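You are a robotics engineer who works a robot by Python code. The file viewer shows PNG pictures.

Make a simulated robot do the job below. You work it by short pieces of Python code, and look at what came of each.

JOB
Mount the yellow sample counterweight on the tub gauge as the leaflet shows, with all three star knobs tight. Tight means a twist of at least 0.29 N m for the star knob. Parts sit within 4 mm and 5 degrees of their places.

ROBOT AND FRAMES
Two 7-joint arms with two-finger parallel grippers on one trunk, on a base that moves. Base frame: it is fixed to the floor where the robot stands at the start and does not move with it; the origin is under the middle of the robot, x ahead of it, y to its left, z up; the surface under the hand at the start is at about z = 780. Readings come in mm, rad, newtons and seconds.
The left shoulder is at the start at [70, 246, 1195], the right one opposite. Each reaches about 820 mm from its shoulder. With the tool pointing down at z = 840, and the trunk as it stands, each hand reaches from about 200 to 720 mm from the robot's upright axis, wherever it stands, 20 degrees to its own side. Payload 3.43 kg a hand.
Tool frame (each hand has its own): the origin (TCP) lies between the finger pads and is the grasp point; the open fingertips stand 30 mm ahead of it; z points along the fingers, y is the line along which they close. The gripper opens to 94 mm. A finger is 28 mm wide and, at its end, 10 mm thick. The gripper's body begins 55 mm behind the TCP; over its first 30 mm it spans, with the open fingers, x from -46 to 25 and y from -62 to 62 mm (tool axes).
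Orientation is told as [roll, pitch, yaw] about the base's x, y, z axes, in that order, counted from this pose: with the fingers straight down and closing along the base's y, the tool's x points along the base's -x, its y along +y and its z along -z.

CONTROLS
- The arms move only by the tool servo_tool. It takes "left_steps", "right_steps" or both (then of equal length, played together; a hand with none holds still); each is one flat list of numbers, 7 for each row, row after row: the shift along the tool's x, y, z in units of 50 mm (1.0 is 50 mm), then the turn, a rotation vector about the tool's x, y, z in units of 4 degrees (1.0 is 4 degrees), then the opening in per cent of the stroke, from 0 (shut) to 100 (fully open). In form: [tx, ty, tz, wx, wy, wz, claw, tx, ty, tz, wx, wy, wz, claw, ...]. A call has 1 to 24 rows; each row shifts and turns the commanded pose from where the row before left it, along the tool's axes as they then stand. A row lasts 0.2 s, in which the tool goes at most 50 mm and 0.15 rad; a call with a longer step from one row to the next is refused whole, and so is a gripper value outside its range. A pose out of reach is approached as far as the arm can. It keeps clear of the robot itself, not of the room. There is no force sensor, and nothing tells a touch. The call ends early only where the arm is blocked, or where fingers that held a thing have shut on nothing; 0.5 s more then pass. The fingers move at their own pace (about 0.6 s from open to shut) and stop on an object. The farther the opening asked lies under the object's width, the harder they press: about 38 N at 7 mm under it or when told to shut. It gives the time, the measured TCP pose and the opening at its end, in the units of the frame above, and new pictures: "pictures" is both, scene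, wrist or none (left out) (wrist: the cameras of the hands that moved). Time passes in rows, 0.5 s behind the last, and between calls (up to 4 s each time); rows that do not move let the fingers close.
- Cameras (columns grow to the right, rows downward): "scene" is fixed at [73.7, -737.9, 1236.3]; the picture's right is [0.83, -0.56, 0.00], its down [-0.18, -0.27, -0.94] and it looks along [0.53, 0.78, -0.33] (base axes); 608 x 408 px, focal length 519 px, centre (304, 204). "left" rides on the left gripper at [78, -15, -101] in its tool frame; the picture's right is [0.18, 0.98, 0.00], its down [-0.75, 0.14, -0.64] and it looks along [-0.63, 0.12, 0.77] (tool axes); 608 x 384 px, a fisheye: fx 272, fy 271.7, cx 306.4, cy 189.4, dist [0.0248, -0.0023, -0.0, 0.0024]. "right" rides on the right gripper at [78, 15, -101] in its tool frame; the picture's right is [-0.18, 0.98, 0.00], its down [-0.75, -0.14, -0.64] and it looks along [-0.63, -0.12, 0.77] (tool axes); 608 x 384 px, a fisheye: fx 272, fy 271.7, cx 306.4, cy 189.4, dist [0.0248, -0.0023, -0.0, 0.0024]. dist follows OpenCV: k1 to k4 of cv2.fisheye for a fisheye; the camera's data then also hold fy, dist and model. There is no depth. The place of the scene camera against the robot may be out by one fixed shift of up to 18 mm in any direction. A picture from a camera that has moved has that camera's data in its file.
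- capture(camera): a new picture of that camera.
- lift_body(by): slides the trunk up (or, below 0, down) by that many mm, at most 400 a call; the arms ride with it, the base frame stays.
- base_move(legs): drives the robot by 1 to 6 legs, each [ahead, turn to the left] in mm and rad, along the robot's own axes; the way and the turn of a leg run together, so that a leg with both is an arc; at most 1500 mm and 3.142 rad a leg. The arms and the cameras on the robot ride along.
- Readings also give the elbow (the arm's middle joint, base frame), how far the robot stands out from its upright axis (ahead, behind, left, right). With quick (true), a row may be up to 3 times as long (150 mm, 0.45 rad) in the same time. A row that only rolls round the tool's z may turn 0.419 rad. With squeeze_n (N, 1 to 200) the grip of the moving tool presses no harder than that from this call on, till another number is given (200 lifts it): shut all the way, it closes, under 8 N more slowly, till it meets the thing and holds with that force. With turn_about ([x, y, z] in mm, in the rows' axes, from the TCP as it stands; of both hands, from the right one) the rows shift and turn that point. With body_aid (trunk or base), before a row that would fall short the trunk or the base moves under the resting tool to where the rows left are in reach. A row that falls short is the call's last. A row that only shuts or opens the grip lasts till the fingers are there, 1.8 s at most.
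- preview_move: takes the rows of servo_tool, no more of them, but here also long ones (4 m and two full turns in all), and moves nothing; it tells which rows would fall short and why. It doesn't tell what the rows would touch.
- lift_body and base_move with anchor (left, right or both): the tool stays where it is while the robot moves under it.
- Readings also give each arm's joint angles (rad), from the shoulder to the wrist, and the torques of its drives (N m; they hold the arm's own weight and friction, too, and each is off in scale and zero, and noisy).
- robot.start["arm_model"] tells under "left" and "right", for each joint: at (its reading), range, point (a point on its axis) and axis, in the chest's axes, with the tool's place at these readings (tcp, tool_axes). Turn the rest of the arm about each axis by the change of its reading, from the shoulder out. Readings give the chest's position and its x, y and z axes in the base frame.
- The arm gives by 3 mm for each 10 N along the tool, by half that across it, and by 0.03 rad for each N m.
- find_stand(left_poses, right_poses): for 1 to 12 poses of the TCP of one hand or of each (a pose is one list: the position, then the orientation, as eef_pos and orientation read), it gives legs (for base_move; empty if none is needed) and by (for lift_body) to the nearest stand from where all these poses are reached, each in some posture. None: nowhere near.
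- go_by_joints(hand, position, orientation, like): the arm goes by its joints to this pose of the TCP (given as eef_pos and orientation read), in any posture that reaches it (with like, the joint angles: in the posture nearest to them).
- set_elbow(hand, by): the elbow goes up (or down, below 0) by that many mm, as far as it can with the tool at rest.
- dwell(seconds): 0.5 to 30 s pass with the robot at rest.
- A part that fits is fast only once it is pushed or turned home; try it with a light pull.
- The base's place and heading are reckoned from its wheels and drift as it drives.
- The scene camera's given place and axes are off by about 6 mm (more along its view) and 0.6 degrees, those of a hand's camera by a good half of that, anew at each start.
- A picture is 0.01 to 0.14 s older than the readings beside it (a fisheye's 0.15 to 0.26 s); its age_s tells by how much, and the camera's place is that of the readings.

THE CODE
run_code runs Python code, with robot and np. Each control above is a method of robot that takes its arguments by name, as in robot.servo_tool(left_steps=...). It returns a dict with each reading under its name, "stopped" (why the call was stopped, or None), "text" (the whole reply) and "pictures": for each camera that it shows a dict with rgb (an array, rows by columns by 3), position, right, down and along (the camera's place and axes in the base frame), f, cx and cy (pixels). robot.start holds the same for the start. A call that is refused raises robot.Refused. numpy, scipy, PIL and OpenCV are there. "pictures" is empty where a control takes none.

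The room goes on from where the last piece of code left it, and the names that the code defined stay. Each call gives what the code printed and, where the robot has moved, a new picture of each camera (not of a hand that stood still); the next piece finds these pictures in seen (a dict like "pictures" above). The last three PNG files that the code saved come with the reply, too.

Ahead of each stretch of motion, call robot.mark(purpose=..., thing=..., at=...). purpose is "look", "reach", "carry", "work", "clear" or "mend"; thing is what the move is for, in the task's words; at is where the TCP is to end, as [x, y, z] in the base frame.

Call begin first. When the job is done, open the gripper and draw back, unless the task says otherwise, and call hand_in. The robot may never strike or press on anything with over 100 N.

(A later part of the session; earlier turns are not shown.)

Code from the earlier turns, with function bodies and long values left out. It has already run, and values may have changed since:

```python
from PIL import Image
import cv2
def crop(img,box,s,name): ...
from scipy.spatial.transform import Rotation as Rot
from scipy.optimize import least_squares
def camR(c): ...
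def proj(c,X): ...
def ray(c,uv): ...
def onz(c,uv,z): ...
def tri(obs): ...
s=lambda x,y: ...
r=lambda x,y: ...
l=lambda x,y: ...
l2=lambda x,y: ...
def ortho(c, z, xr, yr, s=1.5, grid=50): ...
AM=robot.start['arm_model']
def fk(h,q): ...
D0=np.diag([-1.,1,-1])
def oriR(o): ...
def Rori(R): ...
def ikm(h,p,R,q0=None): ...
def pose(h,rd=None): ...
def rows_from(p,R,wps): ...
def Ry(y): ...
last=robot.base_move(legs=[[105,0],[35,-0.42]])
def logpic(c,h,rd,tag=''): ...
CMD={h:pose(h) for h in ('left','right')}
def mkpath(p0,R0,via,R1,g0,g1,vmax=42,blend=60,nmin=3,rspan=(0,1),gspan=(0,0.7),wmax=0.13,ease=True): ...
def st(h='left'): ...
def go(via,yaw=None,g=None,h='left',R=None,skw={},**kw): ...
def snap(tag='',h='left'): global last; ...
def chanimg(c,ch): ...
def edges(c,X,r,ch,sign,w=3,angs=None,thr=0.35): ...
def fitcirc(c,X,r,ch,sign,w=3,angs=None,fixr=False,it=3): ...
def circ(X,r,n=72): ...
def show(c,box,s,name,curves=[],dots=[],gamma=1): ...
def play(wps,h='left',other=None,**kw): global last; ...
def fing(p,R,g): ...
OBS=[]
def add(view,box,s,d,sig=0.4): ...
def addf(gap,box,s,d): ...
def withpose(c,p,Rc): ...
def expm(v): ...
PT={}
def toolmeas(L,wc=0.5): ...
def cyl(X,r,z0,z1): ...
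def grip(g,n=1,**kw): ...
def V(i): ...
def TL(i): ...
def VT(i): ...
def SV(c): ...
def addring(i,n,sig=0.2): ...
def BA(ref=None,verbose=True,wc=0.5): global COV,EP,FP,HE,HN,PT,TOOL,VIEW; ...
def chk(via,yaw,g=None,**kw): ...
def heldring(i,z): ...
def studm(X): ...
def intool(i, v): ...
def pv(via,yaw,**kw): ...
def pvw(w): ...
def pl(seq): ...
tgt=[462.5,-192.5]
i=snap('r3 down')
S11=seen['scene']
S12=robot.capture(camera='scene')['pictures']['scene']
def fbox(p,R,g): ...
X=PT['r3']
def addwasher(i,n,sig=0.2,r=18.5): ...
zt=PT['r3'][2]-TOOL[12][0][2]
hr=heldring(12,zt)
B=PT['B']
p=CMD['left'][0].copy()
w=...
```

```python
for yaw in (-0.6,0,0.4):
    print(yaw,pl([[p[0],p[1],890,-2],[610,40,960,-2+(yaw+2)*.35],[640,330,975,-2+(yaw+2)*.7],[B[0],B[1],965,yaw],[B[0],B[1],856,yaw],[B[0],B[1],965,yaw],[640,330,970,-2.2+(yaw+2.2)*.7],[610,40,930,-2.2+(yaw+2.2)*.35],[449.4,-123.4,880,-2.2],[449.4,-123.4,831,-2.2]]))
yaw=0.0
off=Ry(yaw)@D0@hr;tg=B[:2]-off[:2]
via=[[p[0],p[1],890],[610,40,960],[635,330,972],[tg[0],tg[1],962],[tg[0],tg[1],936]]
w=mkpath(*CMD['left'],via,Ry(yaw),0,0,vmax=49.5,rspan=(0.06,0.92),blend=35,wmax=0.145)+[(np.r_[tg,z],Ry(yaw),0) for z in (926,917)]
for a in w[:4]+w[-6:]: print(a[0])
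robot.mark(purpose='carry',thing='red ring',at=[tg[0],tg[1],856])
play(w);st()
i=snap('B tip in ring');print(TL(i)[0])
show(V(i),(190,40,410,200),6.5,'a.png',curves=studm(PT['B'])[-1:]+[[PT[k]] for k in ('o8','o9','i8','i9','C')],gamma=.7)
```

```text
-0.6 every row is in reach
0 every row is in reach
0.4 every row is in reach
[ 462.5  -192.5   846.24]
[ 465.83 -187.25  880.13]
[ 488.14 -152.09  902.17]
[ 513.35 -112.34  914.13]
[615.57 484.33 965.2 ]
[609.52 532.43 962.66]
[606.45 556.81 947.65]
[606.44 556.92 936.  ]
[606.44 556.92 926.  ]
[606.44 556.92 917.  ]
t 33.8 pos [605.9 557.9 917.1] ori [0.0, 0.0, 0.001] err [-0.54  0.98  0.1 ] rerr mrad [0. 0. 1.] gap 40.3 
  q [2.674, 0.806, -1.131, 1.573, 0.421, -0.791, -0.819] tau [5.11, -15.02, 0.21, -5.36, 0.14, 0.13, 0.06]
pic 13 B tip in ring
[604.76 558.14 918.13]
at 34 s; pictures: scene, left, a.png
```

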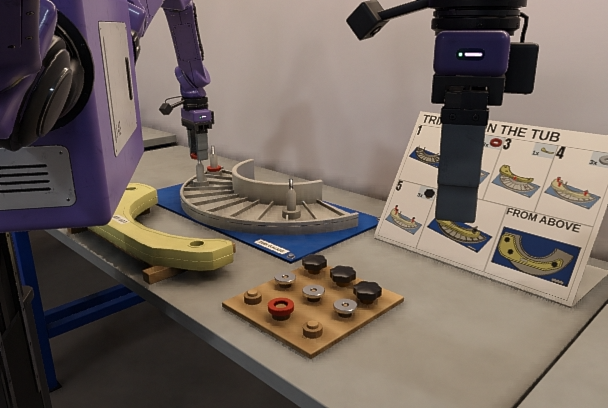

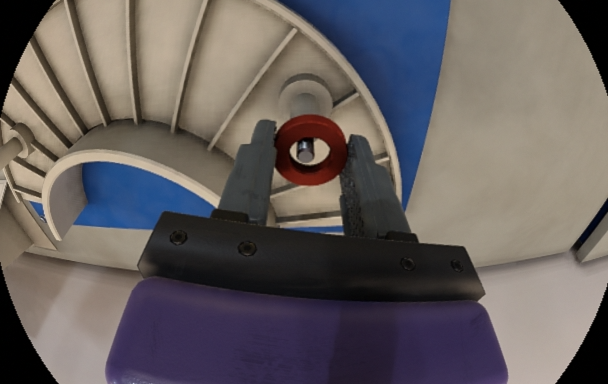

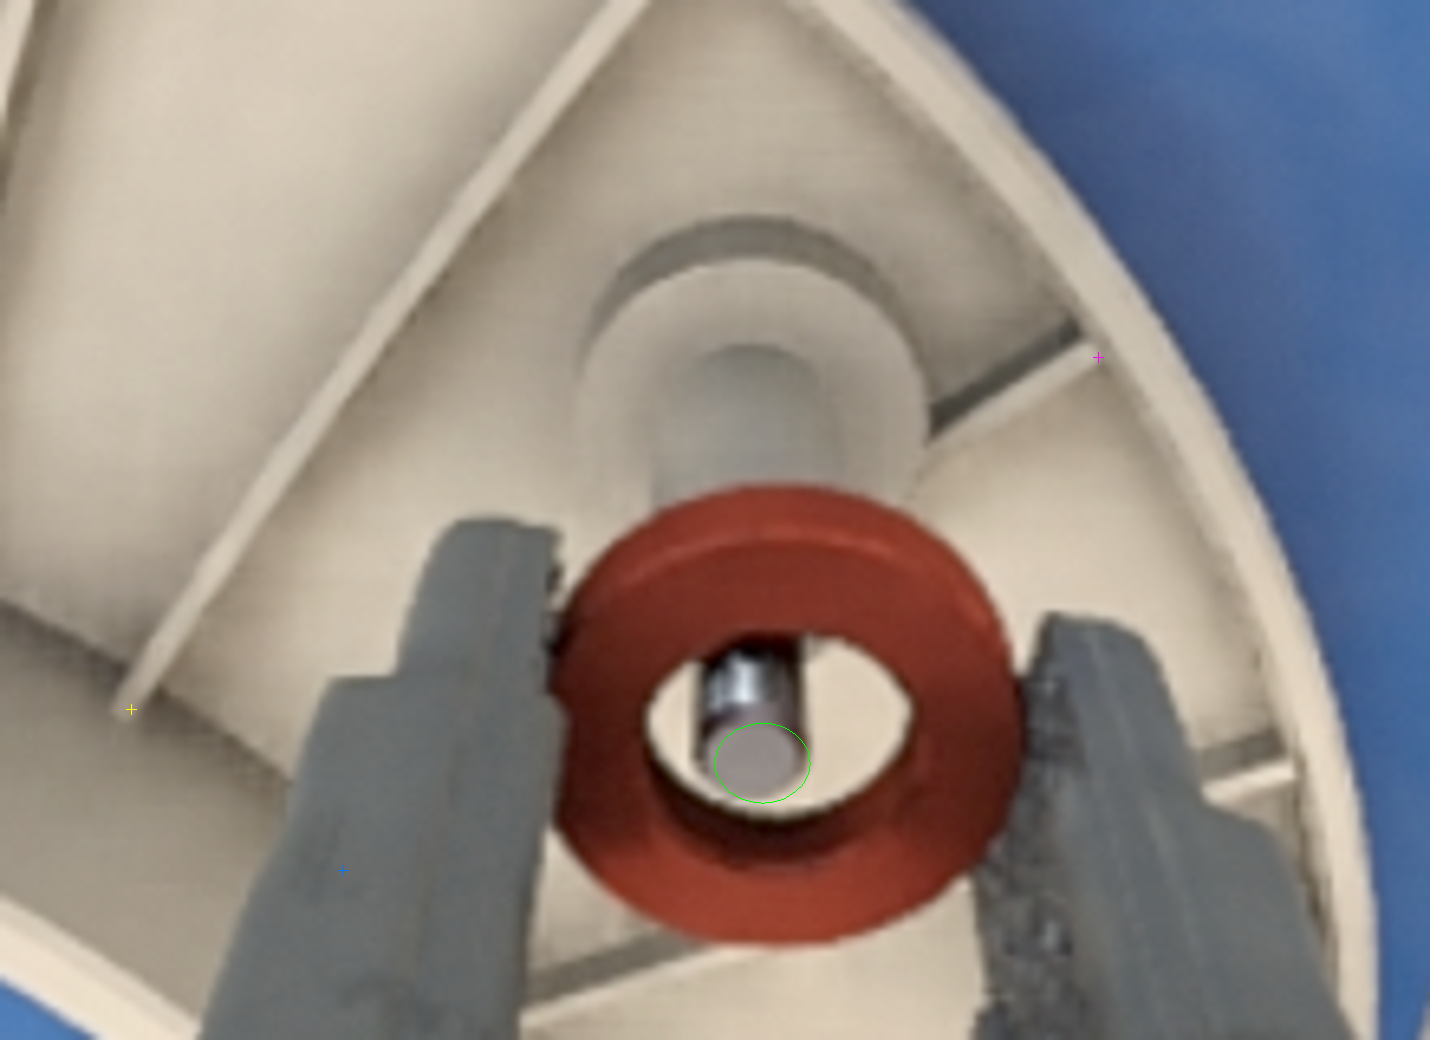

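```python
add(13,(190,40),6.5,dict(B=(754,759,.2),o9=(1096,350),i8=(122,716),o10=(1296,770)),0.4)
BA(verbose=['B'])
print(TOOL[13][0],TOOL[13][0]-CMD['left'][0])
d=PT['B']-intool(13,hr);print('d',d)
tg=CMD['left'][0]+[d[0],d[1],0]
go([[tg[0],tg[1],908],[tg[0],tg[1],856]],vmax=12,blend=3)
i=snap('B ring down');print(TL(i)[0]);B=PT['B']
show(V(i),(240,85,380,200),9,'a.png',curves=[circ([B[0],B[1],834],21),circ([B[0],B[1],824],21)],gamma=.6)
robot.mark(purpose='clear',thing='red ring',at=[tg[0],tg[1],960])
grip(66)
i=snap('B released');print(TL(i)[0])
show(V(i),(240,85,380,200),9,'b.png',curves=[circ([B[0],B[1],834],21),circ([B[0],B[1],824],21)],gamma=.6)
```

```text
chi2 212.5 n 292 HE [  78.08  -16.61 -103.82] [-1.2   8.46  1.11 -0.31  0.4   0.68] sd [0.34 0.21 0.45 0.97 1.48 1.05] nom [  78.08  -13.92 -100.13] EP {0: array([ 1.12, -2.36,  7.09])}
0 [ 0.01 -0.02  1.4   0.35 -0.49  0.11] rms 0.4 [('i9', [-0.0, 1.9])]
11 [-0.25 -0.62  0.97  0.28 -0.03  0.99] rms 0.14 []
12 [ 0.02 -0.1  -0.38 -0.05  0.13  0.07] rms 0.03 []
13 [ 0.37  0.37 -0.18  0.26  0.01 -0.57] rms 0.28 []
B [606.   556.67 896.28] [0.42 0.36 0.72]
[605.21 558.5  917.88] [-1.23  1.58  0.88]
d [ 1.12 -2.02 -0.31]
t 35.8 pos [606.2 554.9 858.3] ori [0.0, 0.0, 0.003] err [-1.35  0.01  2.3 ] rerr mrad [0. 0. 3.] gap 40.3 
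  q [2.562, 0.948, -1.014, 1.504, 0.37, -0.681, -0.831] tau [5.45, -14.59, 0.12, -5.23, 0.12, 0.11, 0.13]
pic 14 B ring down
[606.13 555.51 858.07]
t 36.3 pos [606.4 554.9 858.1] ori [0.0, 0.0, 0.003] err [-1.15  0.01  2.1 ] rerr mrad [0. 0. 3.] gap 62.3 
  q [2.56, 0.949, -1.014, 1.504, 0.37, -0.682, -0.829] tau [5.06, -14.3, -0.13, -5.04, 0.12, 0.02, 0.12]
pic 15 B released
[606.34 555.55 857.87]
at 36 s; pictures: scene, left, a.png, b.png
```

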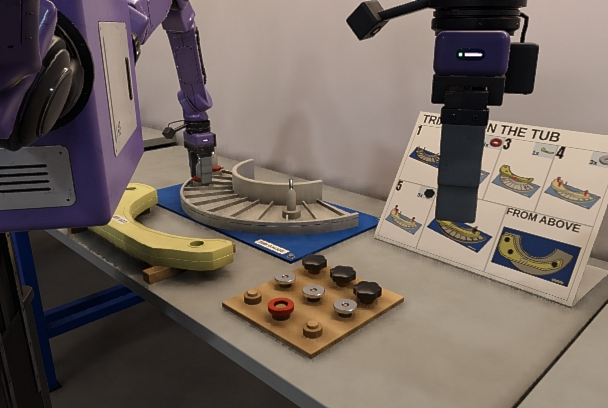

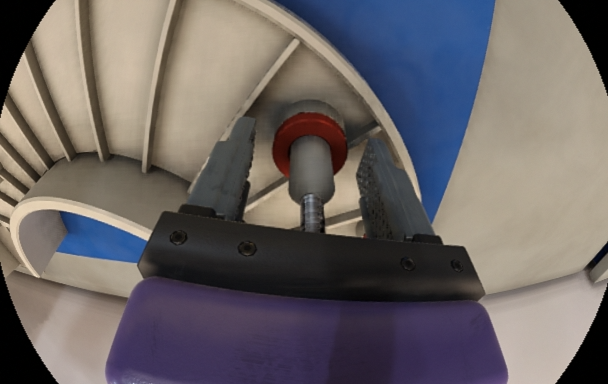

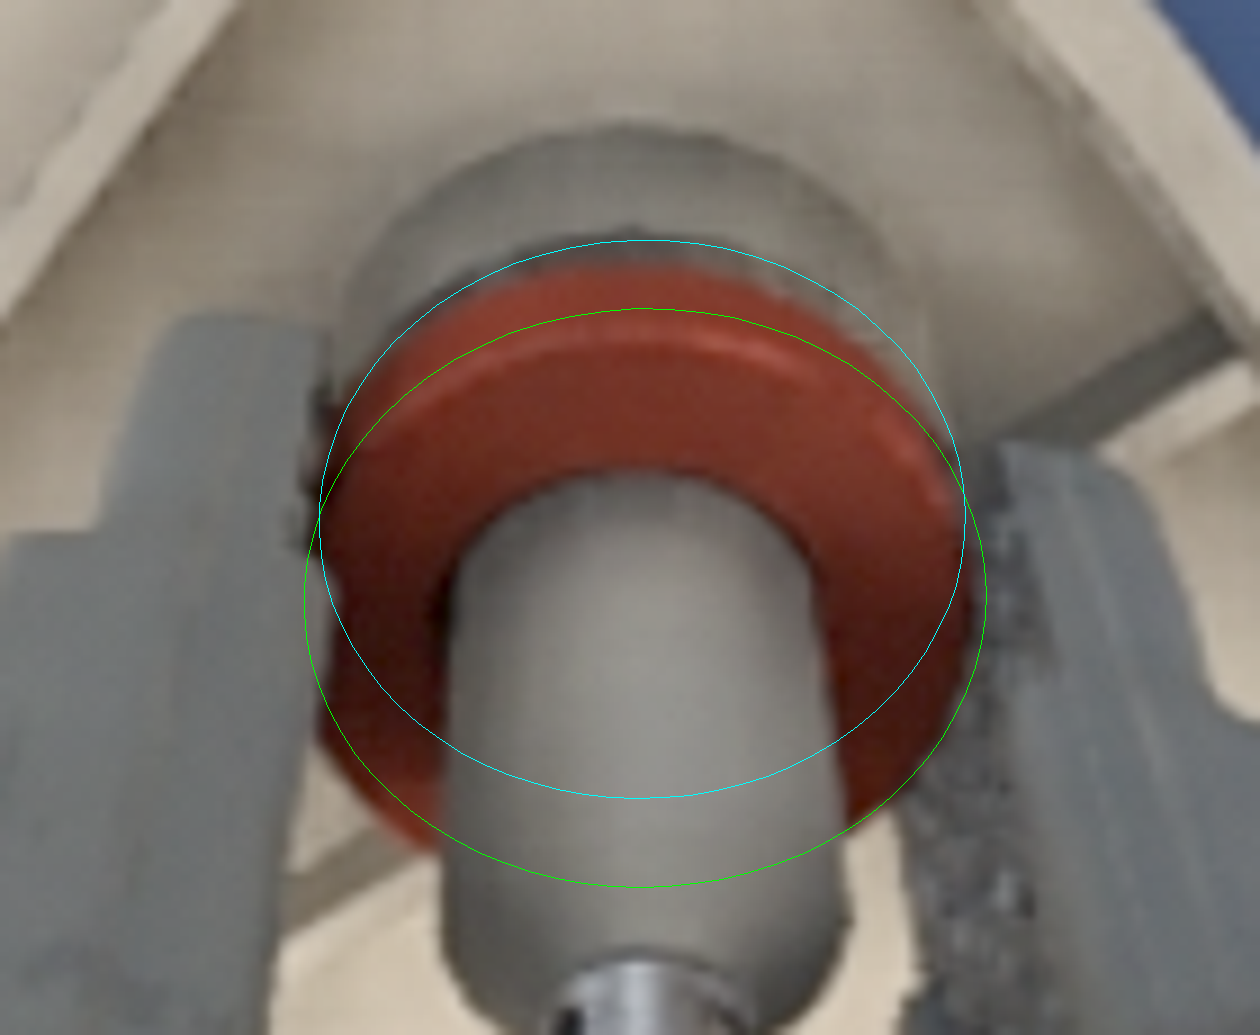

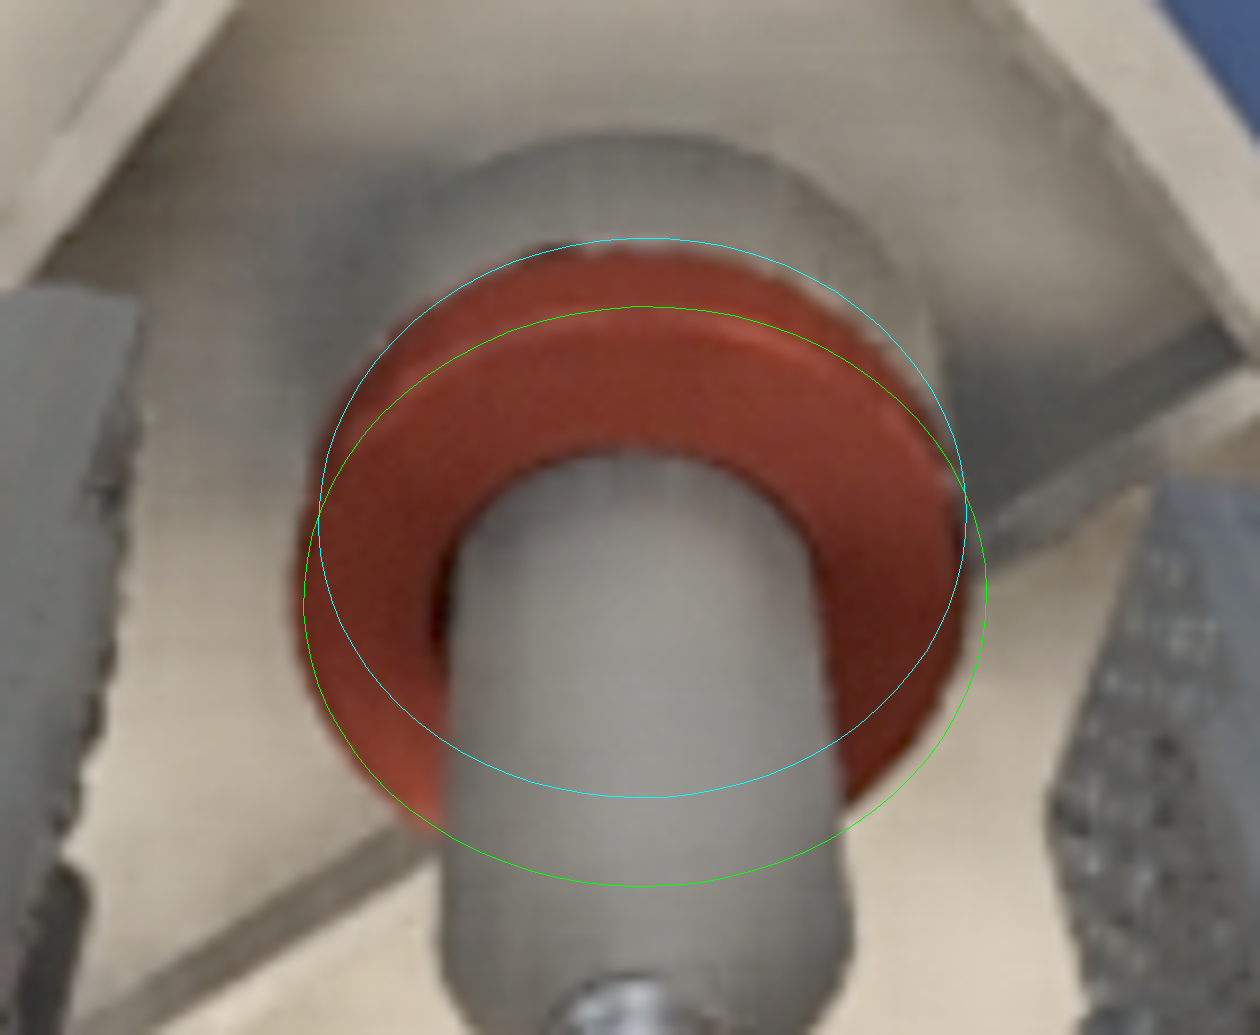

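```python
p=CMD['left'][0].copy();tgt=list(PT['r2'][:2])
for yaw in (-2.0,-2.2,-2.4):
    via=[[p[0],p[1],970],[640,330,968],[610,40,930],tgt+[882],tgt+[850]]
    w=mkpath(*CMD['left'],via,Ry(yaw),66,66,vmax=49.5,rspan=(0.08,0.95),blend=42,wmax=0.145)[:-1]+[(np.array(tgt+[z]),Ry(yaw),66) for z in (842,830.3)]
    t=pvw(w);print(yaw,len(w),t)
    if 'every' in t: break
assert 'every' in t
for a in w[:4]+w[-5:]: print(a[0])
robot.mark(purpose='reach',thing='red ring',at=tgt+[830.3])
play(w);st()
i=snap('r2 down');print(TL(i)[0]);hr=heldring(i,PT['r2'][2]-TL(i)[0][2])
if np.linalg.norm(hr[:2])<3:
    grip(0);i=snap('r2 gripped');hr=heldring(i,PT['r2'][2]-TL(i)[0][2])
```

```text
-2.0 21 left hand would fall short: row 18 (row 18: the arm would meet the robot's body; short by 37.0 mm and 0.087 rad; another post
-2.2 21 left hand would fall short: row 18 (row 18: the arm would meet the robot's body; short by 24.0 mm and 0.07 rad; another postu
-2.4 23 left hand would fall short: row 20 (row 20: the arm would meet the robot's body; short by 21.0 mm and 0.07 rad; another postu
Traceback (most recent call last):
  File "code38", line 8, in <module>
    assert 'every' in t
           ^^^^^^^^^^^^
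AssertionError
at 36 s; pictures: scene
```

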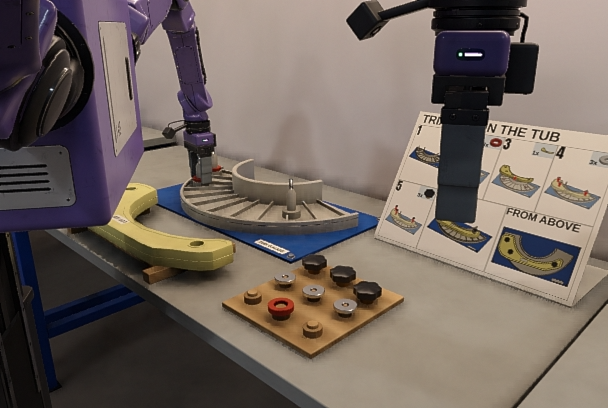

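```python
import itertools
res={}
for yaw,mid,rs in itertools.product((-2.0,-2.4),([[650,330,965],[620,40,900]],[[670,330,965],[660,-60,885]],[[700,330,968],[700,-110,885]]),(0.75,0.95)):
    via=[[p[0],p[1],970]]+mid+[tgt+[870],tgt+[848]]
    w=mkpath(*CMD['left'],via,Ry(yaw),66,66,vmax=49.5,rspan=(0.03,rs),blend=42,wmax=0.149)[:-1]+[(np.array(tgt+[z]),Ry(yaw),66) for z in (842,830.3)]
    t=pvw(w);print(len(res),yaw,mid,rs,len(w),t[:110]);res[len(res)]=w
```

```text
0 -2.0 [[650, 330, 965], [620, 40, 900]] 0.75 22 left hand would fall short: row 19 (row 19: the arm would meet the robot's body; short by 42.0 mm and 0.0 rad;
1 -2.0 [[650, 330, 965], [620, 40, 900]] 0.95 21 left hand would fall short: row 18 (row 18: the arm would meet the robot's body; short by 37.0 mm and 0.087 ra
2 -2.0 [[670, 330, 965], [660, -60, 885]] 0.75 23 left hand would fall short: row 20 (row 20: the arm would meet the robot's body; short by 32.0 mm and 0.0 rad;
3 -2.0 [[670, 330, 965], [660, -60, 885]] 0.95 23 left hand would fall short: row 20 (row 20: the arm would meet the robot's body; short by 34.0 mm and 0.07 rad
4 -2.0 [[700, 330, 968], [700, -110, 885]] 0.75 25 left hand would fall short: row 21 (row 21: the arm would meet the robot's body; short by 43.0 mm and 0.0 rad;
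5 -2.0 [[700, 330, 968], [700, -110, 885]] 0.95 25 left hand would fall short: row 21 (row 21: the arm would meet the robot's body; short by 34.0 mm and 0.052 ra
6 -2.4 [[650, 330, 965], [620, 40, 900]] 0.75 26 left hand would fall short: row 21 (row 21: the arm would meet the robot's body; short by 25.0 mm and 0.0 rad;
7 -2.4 [[650, 330, 965], [620, 40, 900]] 0.95 21 left hand would fall short: row 18 (row 18: the arm would meet the robot's body; short by 21.0 mm and 0.07 rad
8 -2.4 [[670, 330, 965], [660, -60, 885]] 0.75 26 left hand would fall short: row 21 (row 21: the arm would meet the robot's body; short by 20.0 mm and 0.0 rad;
9 -2.4 [[670, 330, 965], [660, -60, 885]] 0.95 23 left hand would fall short: row 20 (row 20: the arm would meet the robot's body; short by 12.0 mm and 0.035 ra
10 -2.4 [[700, 330, 968], [700, -110, 885]] 0.75 26 left hand would fall short: row 21 (row 21: the arm would meet the robot's body; short by 12.0 mm and 0.0 rad;
11 -2.4 [[700, 330, 968], [700, -110, 885]] 0.95 25 left hand would fall short: row 21 (row 21: the arm would meet the robot's body; short by 12.0 mm and 0.017 ra
at 36 s; pictures: scene
```

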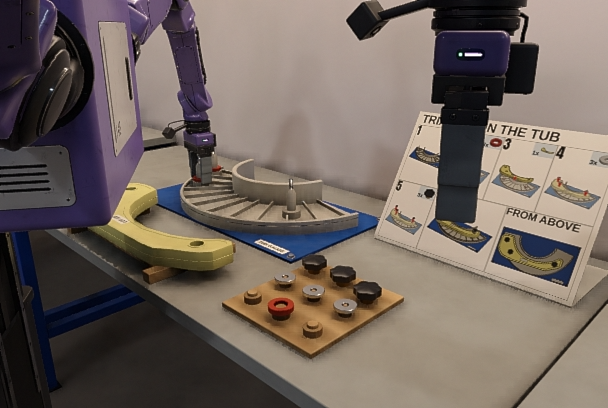

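```python
def chest():
    return np.array(last['chest position']),np.array(last['chest axes']).T
def ikq(p,R,q0,j,val,h='left'):
    cp,cR=chest();p=cR.T@(np.array(p)-cp);R=cR.T@R;rg=np.array(AM[h]['range']);q0=np.array(q0)
    def f(q):
        pp,RR,_,_=fk(h,q)
        return np.r_[(pp-p),300*Rot.from_matrix(RR@R.T).as_rotvec(),10*(q[j]-val),0.1*(q-q0)]
    r=least_squares(f,q0,bounds=(rg[:,0],rg[:,1]));return r.x,np.linalg.norm(r.fun[:6])
def fkw(q,h='left'):
    cp,cR=chest();p,R,pp,ax=fk(h,q);return cp+cR@p,cR@R,cp+pp@cR.T,ax@cR.T
qa,e=ikq([p[0],p[1],980],Ry(-0.15),last['left_joint angles'],2,-1.2);print(qa,e)
for q2 in (-0.05,0.05,0.15):
    qb,e=ikq([452,-121,940],Ry(-1.2),[2.3,0,0.8,2,-0.6,-0.8,0.8],1,q2);print(qb,e,fkw(qb)[2][3])
    print('  low',ikq([449,-123,830],Ry(-1.2),qb,1,q2))
    for t in np.linspace(0,1,9):
        P_,R_,pp,_=fkw(qa+(qb-qa)*t);print('     ',P_,Rori(R_))
```

```text
[ 2.74  0.67 -1.2   1.61  0.47 -0.93 -0.92] 5.767686621196331e-05
[ 2.44 -0.05  0.74  2.15 -0.66 -0.67  0.76] 2.3306648235315086e-05 [ 473.5    77.72 1399.81]
  low (array([ 2.  , -0.05,  0.69,  2.01, -1.25, -0.7 ,  1.17]), np.float64(0.00010533726104432592))
      [607.55 554.9  980.06] [-0.   -0.   -0.15]
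      [666.45 471.32 982.16] [-0.01  0.01 -0.23]
      [706.24 377.48 983.43] [ 0.    0.02 -0.33]
      [723.6  277.55 981.88] [ 0.02  0.03 -0.45]
      [716.48 176.61 976.59] [ 0.05  0.04 -0.58]
      [684.14  80.37 967.79] [ 0.06  0.04 -0.73]
      [627.32  -5.16 956.93] [ 0.07  0.04 -0.88]
      [548.48 -74.06 946.55] [ 0.05  0.02 -1.04]
      [ 451.99 -121.02  940.02] [ 0.   0.  -1.2]
[ 2.35  0.05  0.79  2.15 -0.82 -0.78  0.92] 3.27814735500236e-05 [ 502.44   95.33 1381.82]
  low (array([ 1.92,  0.05,  0.76,  2.01, -1.32, -0.84,  1.23]), np.float64(7.59664356119963e-05))
      [607.55 554.9  980.06] [-0.   -0.   -0.15]
      [659.84 470.22 974.93] [-0.02  0.04 -0.23]
      [693.68 377.78 969.57] [-0.01  0.08 -0.34]
      [706.92 281.2  962.88] [ 0.    0.11 -0.46]
      [698.35 184.36 954.77] [ 0.03  0.13 -0.59]
      [667.58  91.34 946.16] [ 0.05  0.13 -0.73]
      [615.02   6.42 938.91] [ 0.06  0.11 -0.89]
      [542.16 -65.91 935.75] [ 0.04  0.07 -1.04]
      [ 451.99 -121.02  940.02] [-0.   0.  -1.2]
[ 2.24  0.15  0.86  2.15 -0.94 -0.92  1.05] 5.658181099782018e-05 [ 529.81  113.48 1357.44]
  low (array([ 1.81,  0.15,  0.84,  2.01, -1.37, -0.99,  1.27]), np.float64(5.996260603882645e-05))
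      [607.55 554.9  980.06] [-0.   -0.   -0.15]
      [653.27 467.97 967.55] [-0.03  0.07 -0.24]
      [680.35 375.98 955.72] [-0.04  0.14 -0.35]
      [688.19 282.25 944.19] [-0.02  0.19 -0.47]
      [676.94 189.56 933.5 ] [ 0.    0.23 -0.61]
      [647.01 100.25 925.07] [ 0.03  0.23 -0.76]
      [598.85  16.65 921.18] [ 0.04  0.2  -0.91]
      [533.24 -58.35 924.92] [ 0.04  0.12 -1.06]
      [ 451.99 -121.02  940.02] [-0.   0.  -1.2]
at 36 s; pictures: none, as the robot has not moved
```

```python
def gojoints(p,yaw,q):
    global last
    last=robot.go_by_joints(hand='left',position=[float(x) for x in p],orientation=[0,0,float(yaw)],like=[float(x) for x in q])
    CMD['left']=(np.array(p,float),Ry(yaw));st()
    if last['stopped']: print(last['stopped']);raise RuntimeError('stopped')
qb,e=ikq([452,-122,955],Ry(-1.2),[2.3,0,0.8,2,-0.6,-0.8,0.8],1,0.0);print(qb)
robot.mark(purpose='clear',thing='red ring',at=[p[0],p[1],975])
go([[p[0],p[1],975]],vmax=48)
robot.mark(purpose='reach',thing='red ring',at=tgt+[830.3])
gojoints([452,-122,955],-1.2,qb)
chk([tgt+[830.3]],-1.2,vmax=36)
go([tgt+[830.3]],vmax=36)
i=snap('r2 down');print(TL(i)[0]);hr=heldring(i,PT['r2'][2]-TL(i)[0][2])
if np.linalg.norm(hr[:2])<3:
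    grip(0);i=snap('r2 gripped');hr=heldring(i,PT['r2'][2]-TL(i)[0][2])
```

```text
[ 2.45  0.    0.77  2.16 -0.66 -0.73  0.78]
t 37.7 pos [604.5 554.6 976.6] ori [0.0, 0.0, 0.003] err [-3.05 -0.29  1.6 ] rerr mrad [0. 0. 3.] gap 62.3 
  q [2.702, 0.663, -1.204, 1.616, 0.529, -0.92, -0.826] tau [5.02, -14.58, -0.51, -5.98, 0.22, -0.02, 0.16]
t 41.0 pos [ 452.8 -121.3  955.2] ori [0.002, -0.002, -1.199] err [0.8 0.7 0.2] rerr mrad [-1.14 -2.59  1.  ] gap 62.3 
  q [2.48, -0.035, 0.754, 2.157, -0.613, -0.696, 0.74] tau [10.7, 5.57, 4.25, -3.3, 0.22, 0.09, 0.05]
6 every row is in reach
t 42.8 pos [ 449.5 -123.5  829.8] ori [0.0, -0.002, -1.199] err [ 0.11 -0.08 -0.5 ] rerr mrad [-1.86 -0.73  1.  ] gap 62.3 
  q [2.175, -0.298, 0.565, 2.004, -0.976, -0.401, 0.929] tau [12.18, 3.91, 3.72, -2.77, 0.12, 0.15, 0.21]
pic 16 r2 down
[ 448.8  -124.31  829.98]
held 16 [ -0.01   0.45 -20.44] 11.44 0.13
t 43.7 pos [ 448.5 -124.9  829.9] ori [0.0, -0.002, -1.199] err [-0.89 -1.48 -0.4 ] rerr mrad [-1.86 -0.73  1.  ] gap 40.2 
  q [2.175, -0.297, 0.565, 2.005, -0.974, -0.401, 0.925] tau [12.71, 4.75, 3.32, -1.56, 0.25, -0.01, 0.07]
pic 17 r2 gripped
held 17 [  0.64   0.6  -19.92] 11.7 0.21
at 44 s; pictures: scene, left
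```

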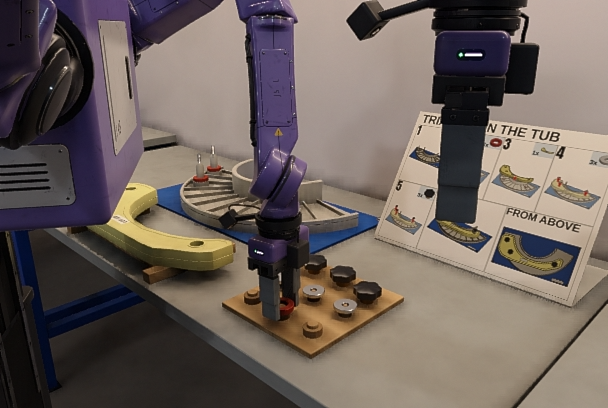

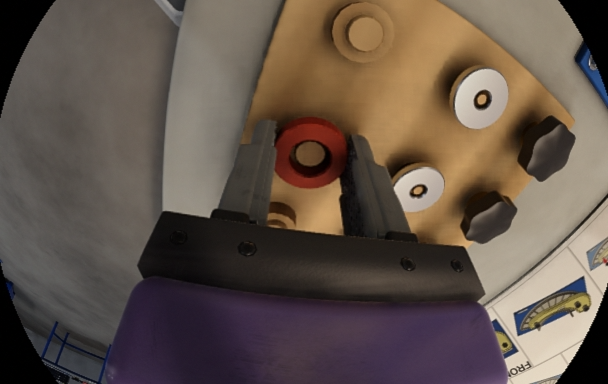

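```python
addring(16,'r2');addwasher(16,'w1');addwasher(17,'w1')
show(V(17),(380,30,608,260),5,'b.png',curves=[[PT[k]] for k in ('t4','w2','k1','k2')],gamma=.6)
p=CMD['left'][0].copy();A=PT['A'];yaw=-1.2
off=Ry(yaw)@D0@hr;tg=A[:2]-off[:2]
via=[[p[0],p[1],885],[600,60,950],[tg[0],tg[1],958],[tg[0],tg[1],936]]
w=mkpath(*CMD['left'],via,Ry(yaw),0,0,vmax=46,blend=35)+[(np.r_[tg,z],Ry(yaw),0) for z in (926,917)]
for a in w: print(a[0])
t=pvw(w);print(t);assert 'every' in t
robot.mark(purpose='carry',thing='red ring',at=[tg[0],tg[1],855])
play(w);st()
i=snap('A tip in ring');print(TL(i)[0])
show(V(i),(150,0,450,220),5,'a.png',curves=studm(PT['A'])[-1:]+[[PT[k]] for k in ('o3','i3','la','lb','rim')],gamma=.7)
```

```text
16 r2 [ 449.2  -124.16  809.54] 11.43 0.08
16 w1 [509.41 -41.5  805.54] 18.24 0.08
17 w1 [509.79 -41.51 805.54] 18.3 0.08
[ 449.39 -123.42  844.18]
[ 452.8  -119.28  874.49]
[475.6  -91.5  896.31]
[502.14 -59.18 907.77]
[528.68 -26.85 919.22]
[555.22   5.47 930.67]
[581.74  37.82 942.09]
[606.13  72.72 949.97]
[627.09 110.56 952.73]
[647.54 148.74 954.79]
[668.   186.93 956.45]
[679.27 207.96 946.4 ]
[679.34 208.1  936.  ]
[679.34 208.1  926.  ]
[679.34 208.1  917.  ]
every row is in reach
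t 47.2 pos [678.8 208.9 917.2] ori [0.0, -0.002, -1.199] err [-0.54  0.8   0.2 ] rerr mrad [-1.86 -0.73  1.  ] gap 40.2 
  q [2.707, 0.967, -0.122, 2.011, -0.969, -0.958, -0.131] tau [10.26, -8.92, 6.49, -2.19, 0.11, 0.1, 0.09]
pic 18 A tip in ring
[678.93 208.74 917.26]
at 47 s; pictures: scene, left, b.png, a.png
```

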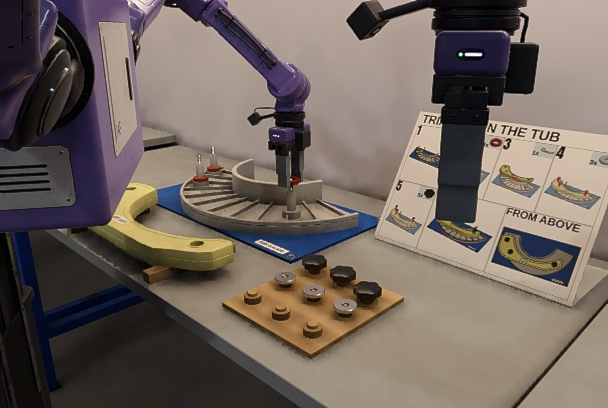

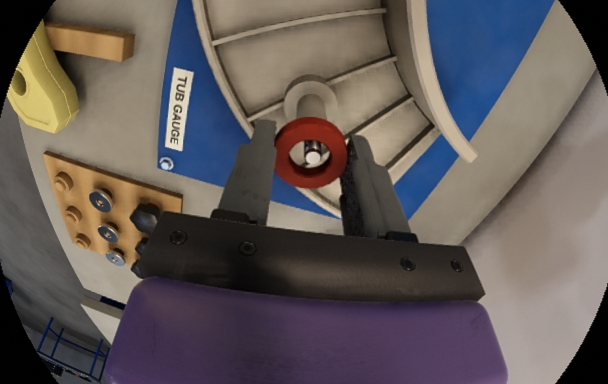

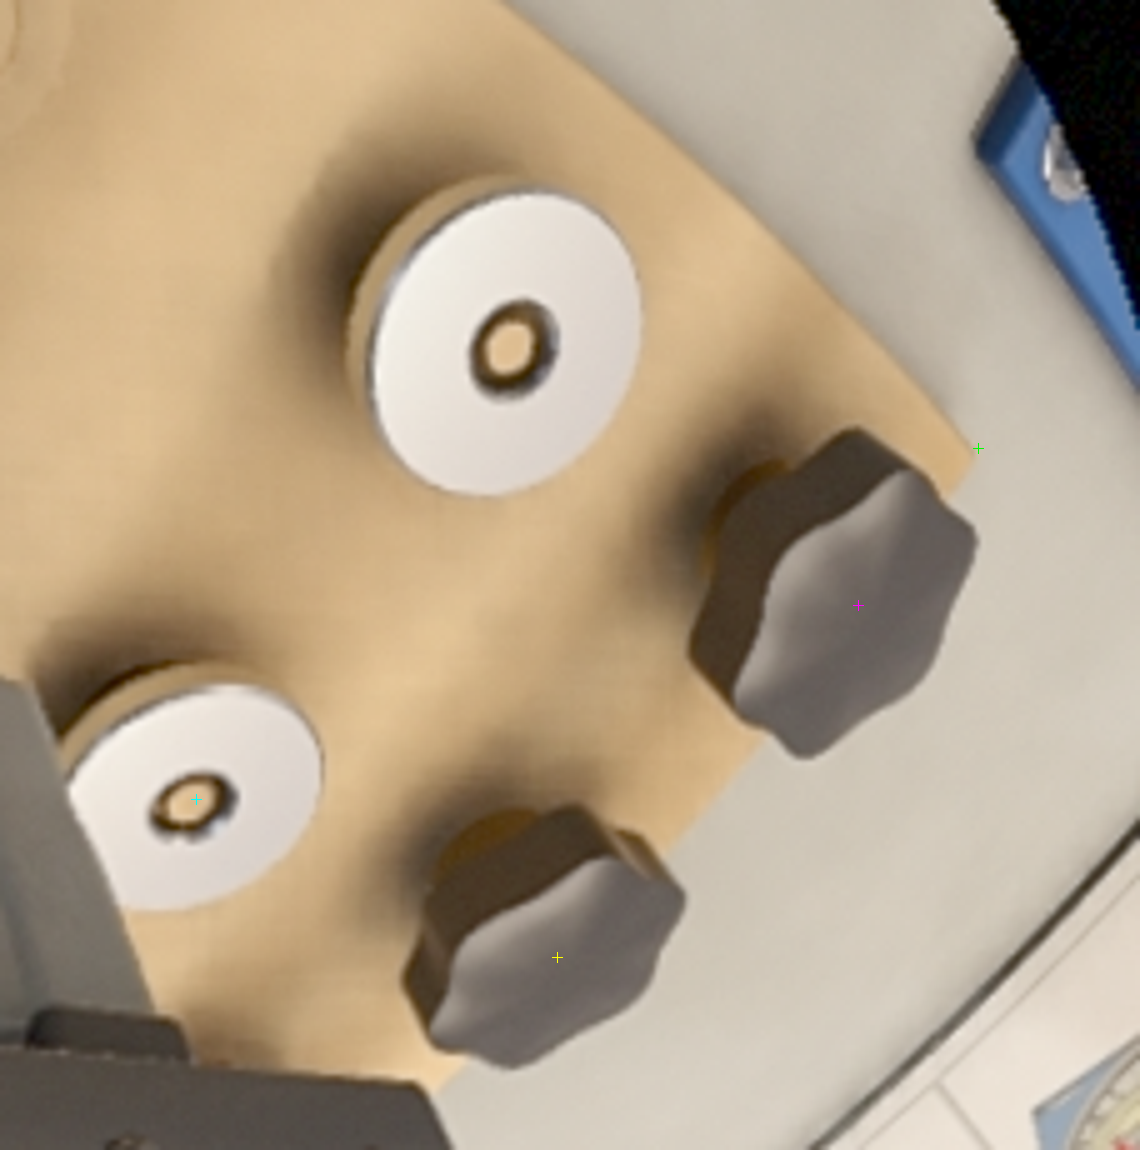

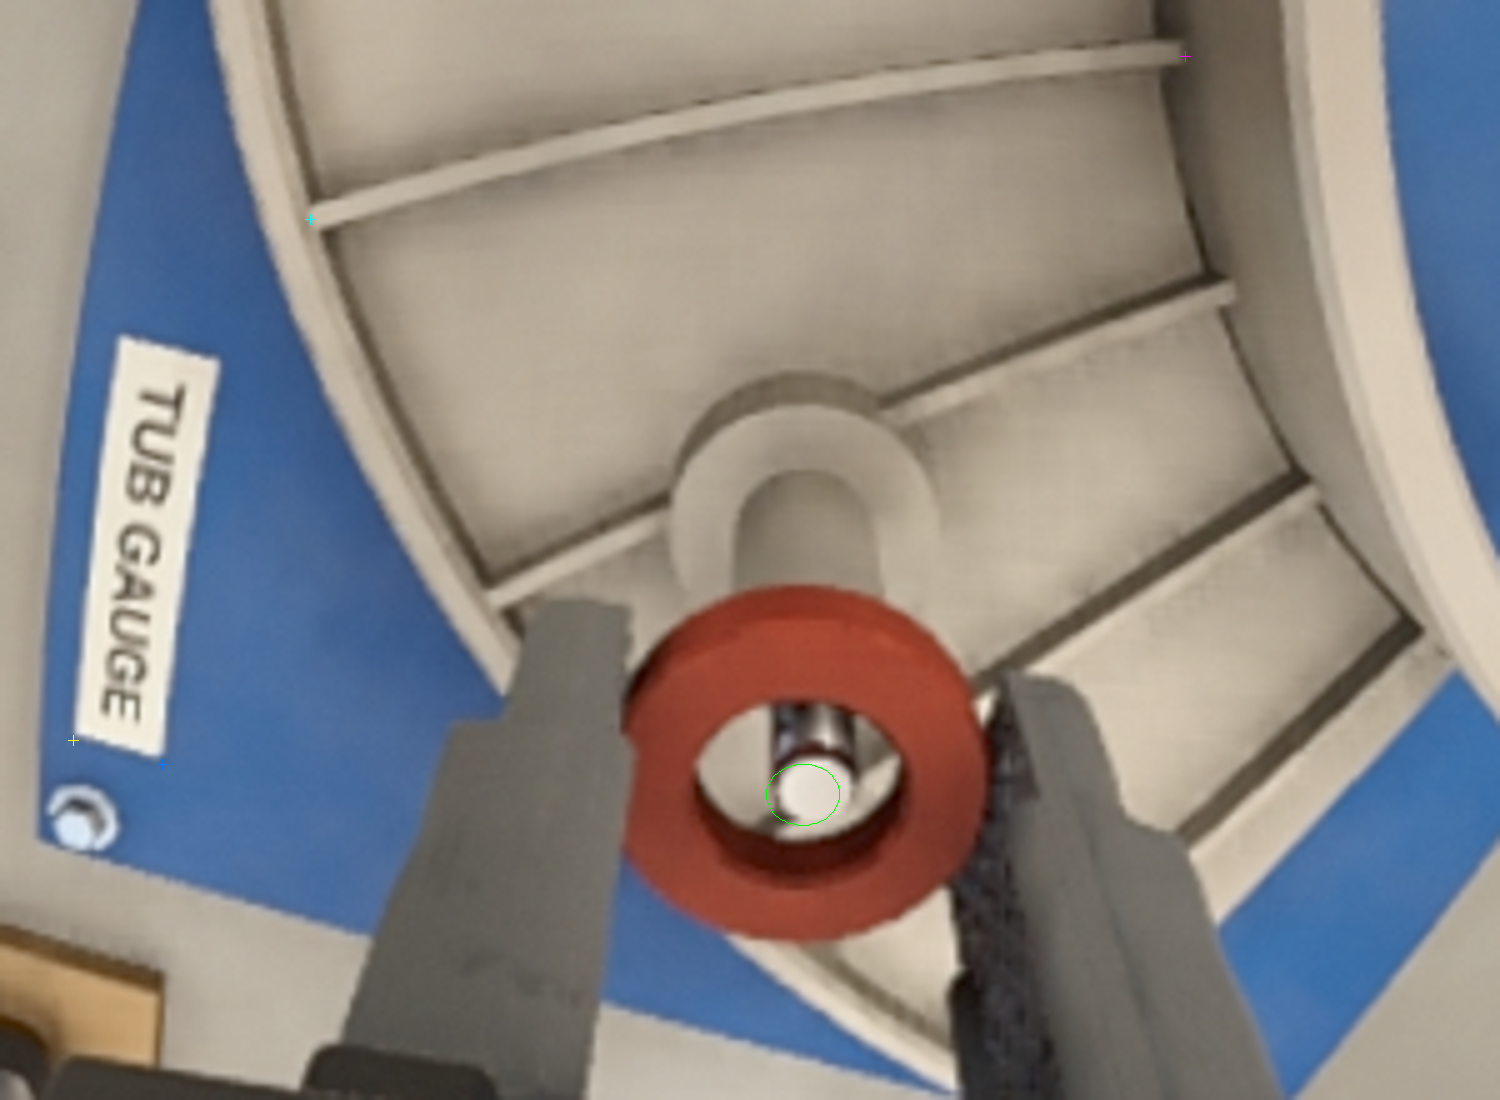

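```python
add(18,(150,0),5,dict(A=(815,789,.2),o3=(311,218),i3=(1185,53),la=(74,734),lb=(161,759),lc=(121,336),ld=(219,361),i2=(1236,291),o2=(487,600)),0.35)
add(18,(0,0),1,dict(wall=(474,160.5,1)))
add(17,(380,30),5,dict(t4=(978,455),w2=(195,805,.25),k1=(868,612,.8),k2=(562,962,.8)),0.4)
BA(verbose=['A','k1','k2','k3'])
print(TOOL[18][0],TOOL[18][0]-CMD['left'][0])
hr=heldring(17,PT['r2'][2]-TL(17)[0][2])
d=PT['A']-intool(18,hr);print('d',d)
tg=CMD['left'][0]+[d[0],d[1],0]
go([[tg[0],tg[1],908],[tg[0],tg[1],854.3]],vmax=12,blend=3)
i=snap('A ring down');print(TL(i)[0]);B=PT['A']
show(V(i),(240,85,380,200),7,'a.png',curves=[circ([B[0],B[1],834],21),circ([B[0],B[1],824],21)],gamma=.6)
robot.mark(purpose='clear',thing='red ring',at=[tg[0],tg[1],960])
grip(66)
i=snap('A released');print(TL(i)[0])
show(V(i),(240,85,380,250),7,'b.png',curves=[circ([B[0],B[1],834],21),circ([B[0],B[1],824],21)],gamma=.6)
Image.fromarray(ortho(VIEW['S'],838.3,(230,520),(30,640),2.4,50)).save('c.png')
```

```text
chi2 248.3 n 322 HE [  78.38  -16.68 -104.01] [-1.02  7.63  0.4  -0.29  0.48  0.59] sd [0.31 0.18 0.44 0.86 1.35 0.95] nom [  78.07  -13.85 -100.05] EP {0: array([ 0.97, -1.85,  6.55])}
0 [ 0.01 -0.01  1.09  0.2  -0.35  0.09] rms 0.42 [('i9', [-0.0, 1.9])]
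4 [-0.36 -0.04 -1.1  -0.45 -0.4  -0.86] rms 0.4 [('ld', [-0.3, 1.1])]
16 [ 0.08  0.63 -0.11 -0.25  0.25  0.84] rms 0.09 []
17 [-0.53  0.61 -0.04 -0.03  0.22 -0.03] rms 0.32 []
18 [ 0.26 -0.18  0.47 -0.42 -0.19  1.04] rms 0.45 []
A [681.28 208.6  896.23] [0.42 0.41 0.62]
k1 [582.35 -24.72 813.19] [1.02 0.59 0.95]
k2 [595.83 -94.11 813.17] [1.08 0.62 0.95]
k3 [ 594.03 -164.32  813.18] [0.91 0.52 0.96]
[679.15 208.56 917.76] [-0.2   0.46  0.76]
held 17 [  0.7    0.63 -20.02] 11.74 0.23
d [ 1.27  0.51 -1.5 ]
t 49.1 pos [681.1 207.7 856.3] ori [0.0, -0.002, -1.199] err [ 0.49 -0.92  2.  ] rerr mrad [-1.86 -0.73  1.  ] gap 40.2 
  q [2.423, 0.993, 0.005, 1.923, -1.108, -0.827, -0.106] tau [9.06, -6.79, 5.93, -1.69, 0.47, 0.18, 0.14]
pic 19 A ring down
[680.6  207.78 855.79]
t 49.7 pos [680.9 207.9 854.6] ori [0.0, 0.0, -1.199] err [ 0.29 -0.72  0.3 ] rerr mrad [0. 0. 1.] gap 62.1 
  q [2.423, 0.993, 0.002, 1.927, -1.114, -0.824, -0.105] tau [10.23, -7.59, 6.36, -2.1, 0.26, 0.07, 0.15]
pic 20 A released
[680.03 207.97 854.55]
at 50 s; pictures: scene, left, a.png, b.png, c.png
```

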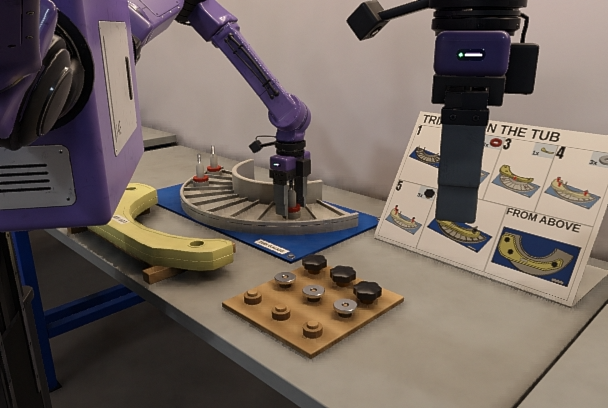

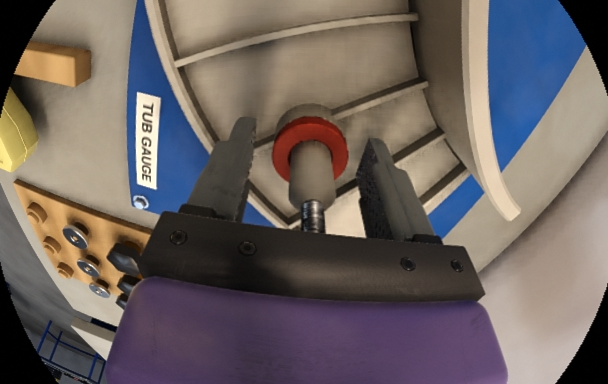

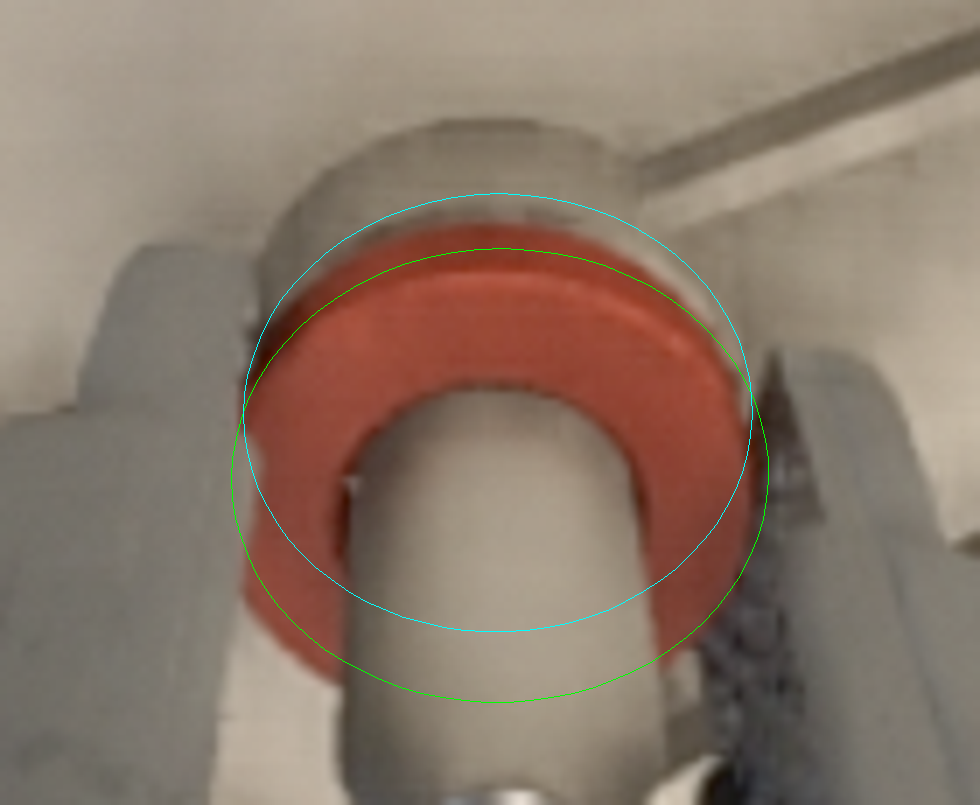

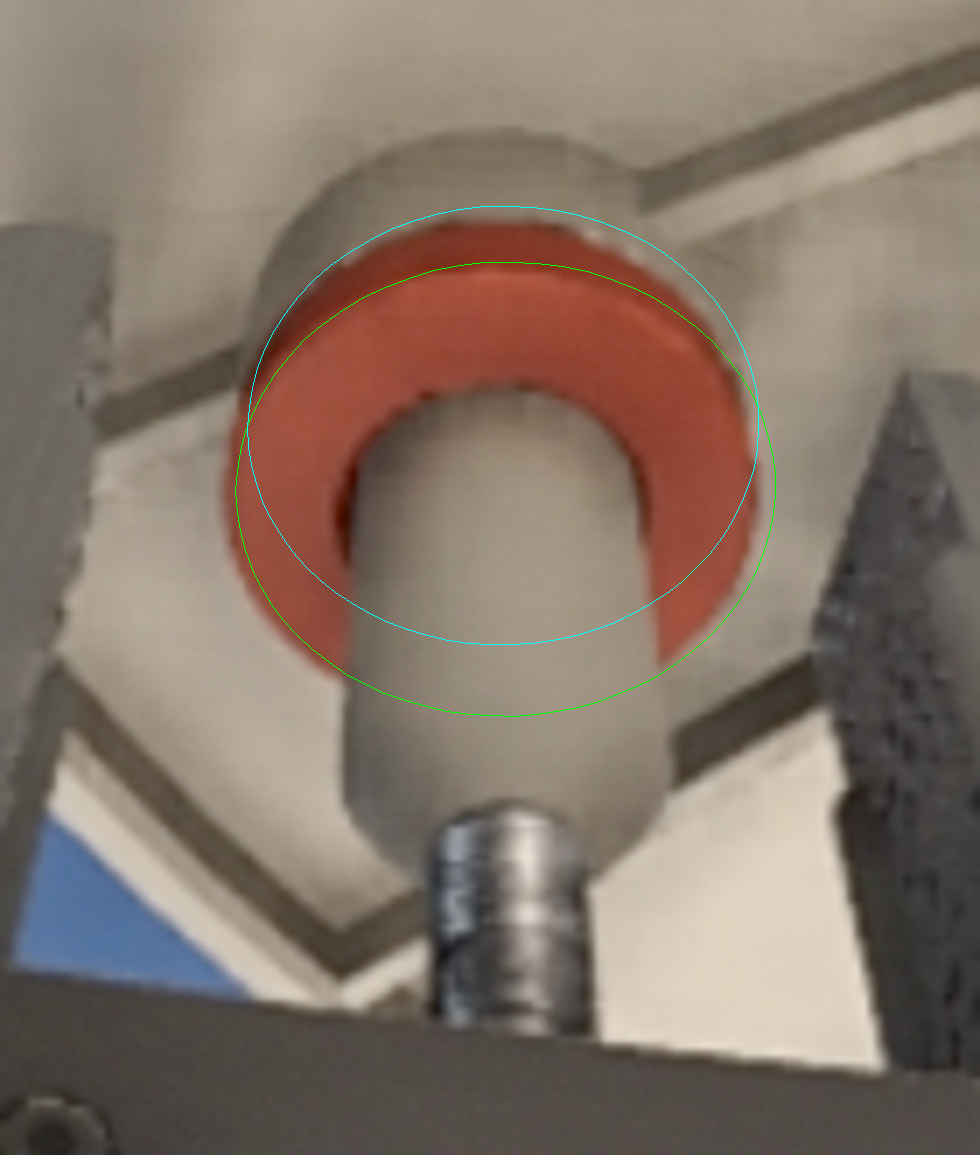

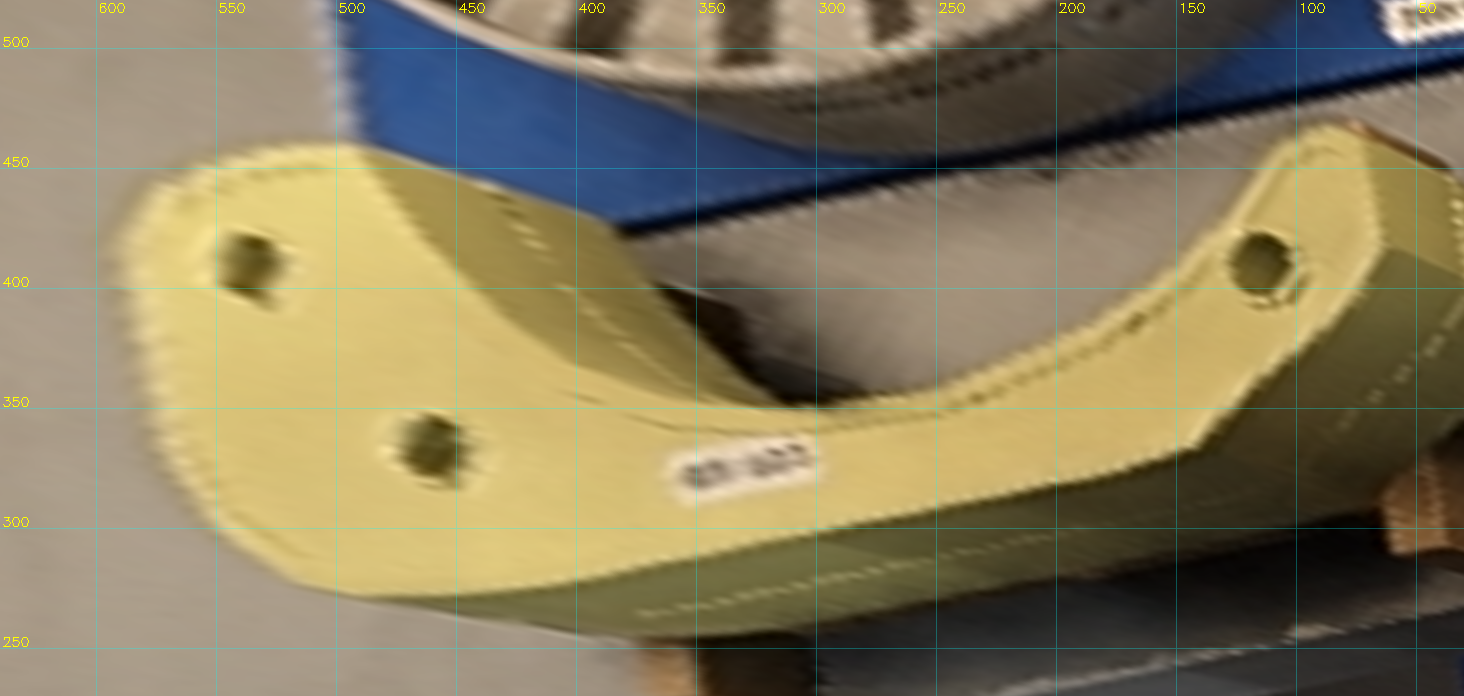

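```python
op=np.array([(355,145),(290,144),(215,160),(155,190),(115,245),(130,360),(160,440),(215,520),(295,582),(380,597),(470,596),(570,583),(1198,446),(1360,295),(1380,240),(1365,135),(1335,125),(1290,145),(1230,235),(1140,305),(1050,355),(950,392),(830,407),(740,407),(640,390),(560,360),(480,305),(420,245),(375,180)],float)
OUT=np.c_[520-op[:,1]/2.4,640-op[:,0]/2.4]
m=cv2.moments(OUT.astype(np.float32));print(m['m00'],m['m10']/m['m00'],m['m01']/m['m00'])
print([PT[k] for k in ('hA','hB','hC','A','B','C')])
def plb(b,seq,pre=[]):
    cp,cR=chest();Rb=Rot.from_euler('z',b[2]).as_matrix()
    return pvw([(np.array(s[:3],float),Ry(s[3]),64) for s in pre]+[(cR@Rb.T@(np.array(s[:3],float)-[b[0],b[1],0])+[cp[0],cp[1],0],cR@Rb.T@Ry(s[3]),64) for s in seq])
p=CMD['left'][0].copy()
for b in [(13.6,44,0.14),(5,48,0.12),(29,38,0.09)]:
    print(b,plb(b,[[335,400,920,-1.37],[322,350,885,-1.37],[322,350,828,-1.37],[325,350,870,-1.37],[420,385,950,-1.37],[595,446,945,-1.37],[595,446,860,-1.37],[595,446,950,-1.37]],[[p[0],p[1],1000,-1.7]]))
```

```text
47287.237749099615 357.65719501061295 377.51034032553537
[array([408.86, 113.01, 839.07]), array([332.2 , 458.67, 839.07]), array([409.24, 537.29, 839.07]), array([681.28, 208.6 , 896.23]), array([605.9 , 556.6 , 896.26]), array([681.63, 633.13, 896.2 ])]
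(13.6, 44, 0.14) every row is in reach
(5, 48, 0.12) every row is in reach
(29, 38, 0.09) every row is in reach
at 50 s; pictures: scene
```

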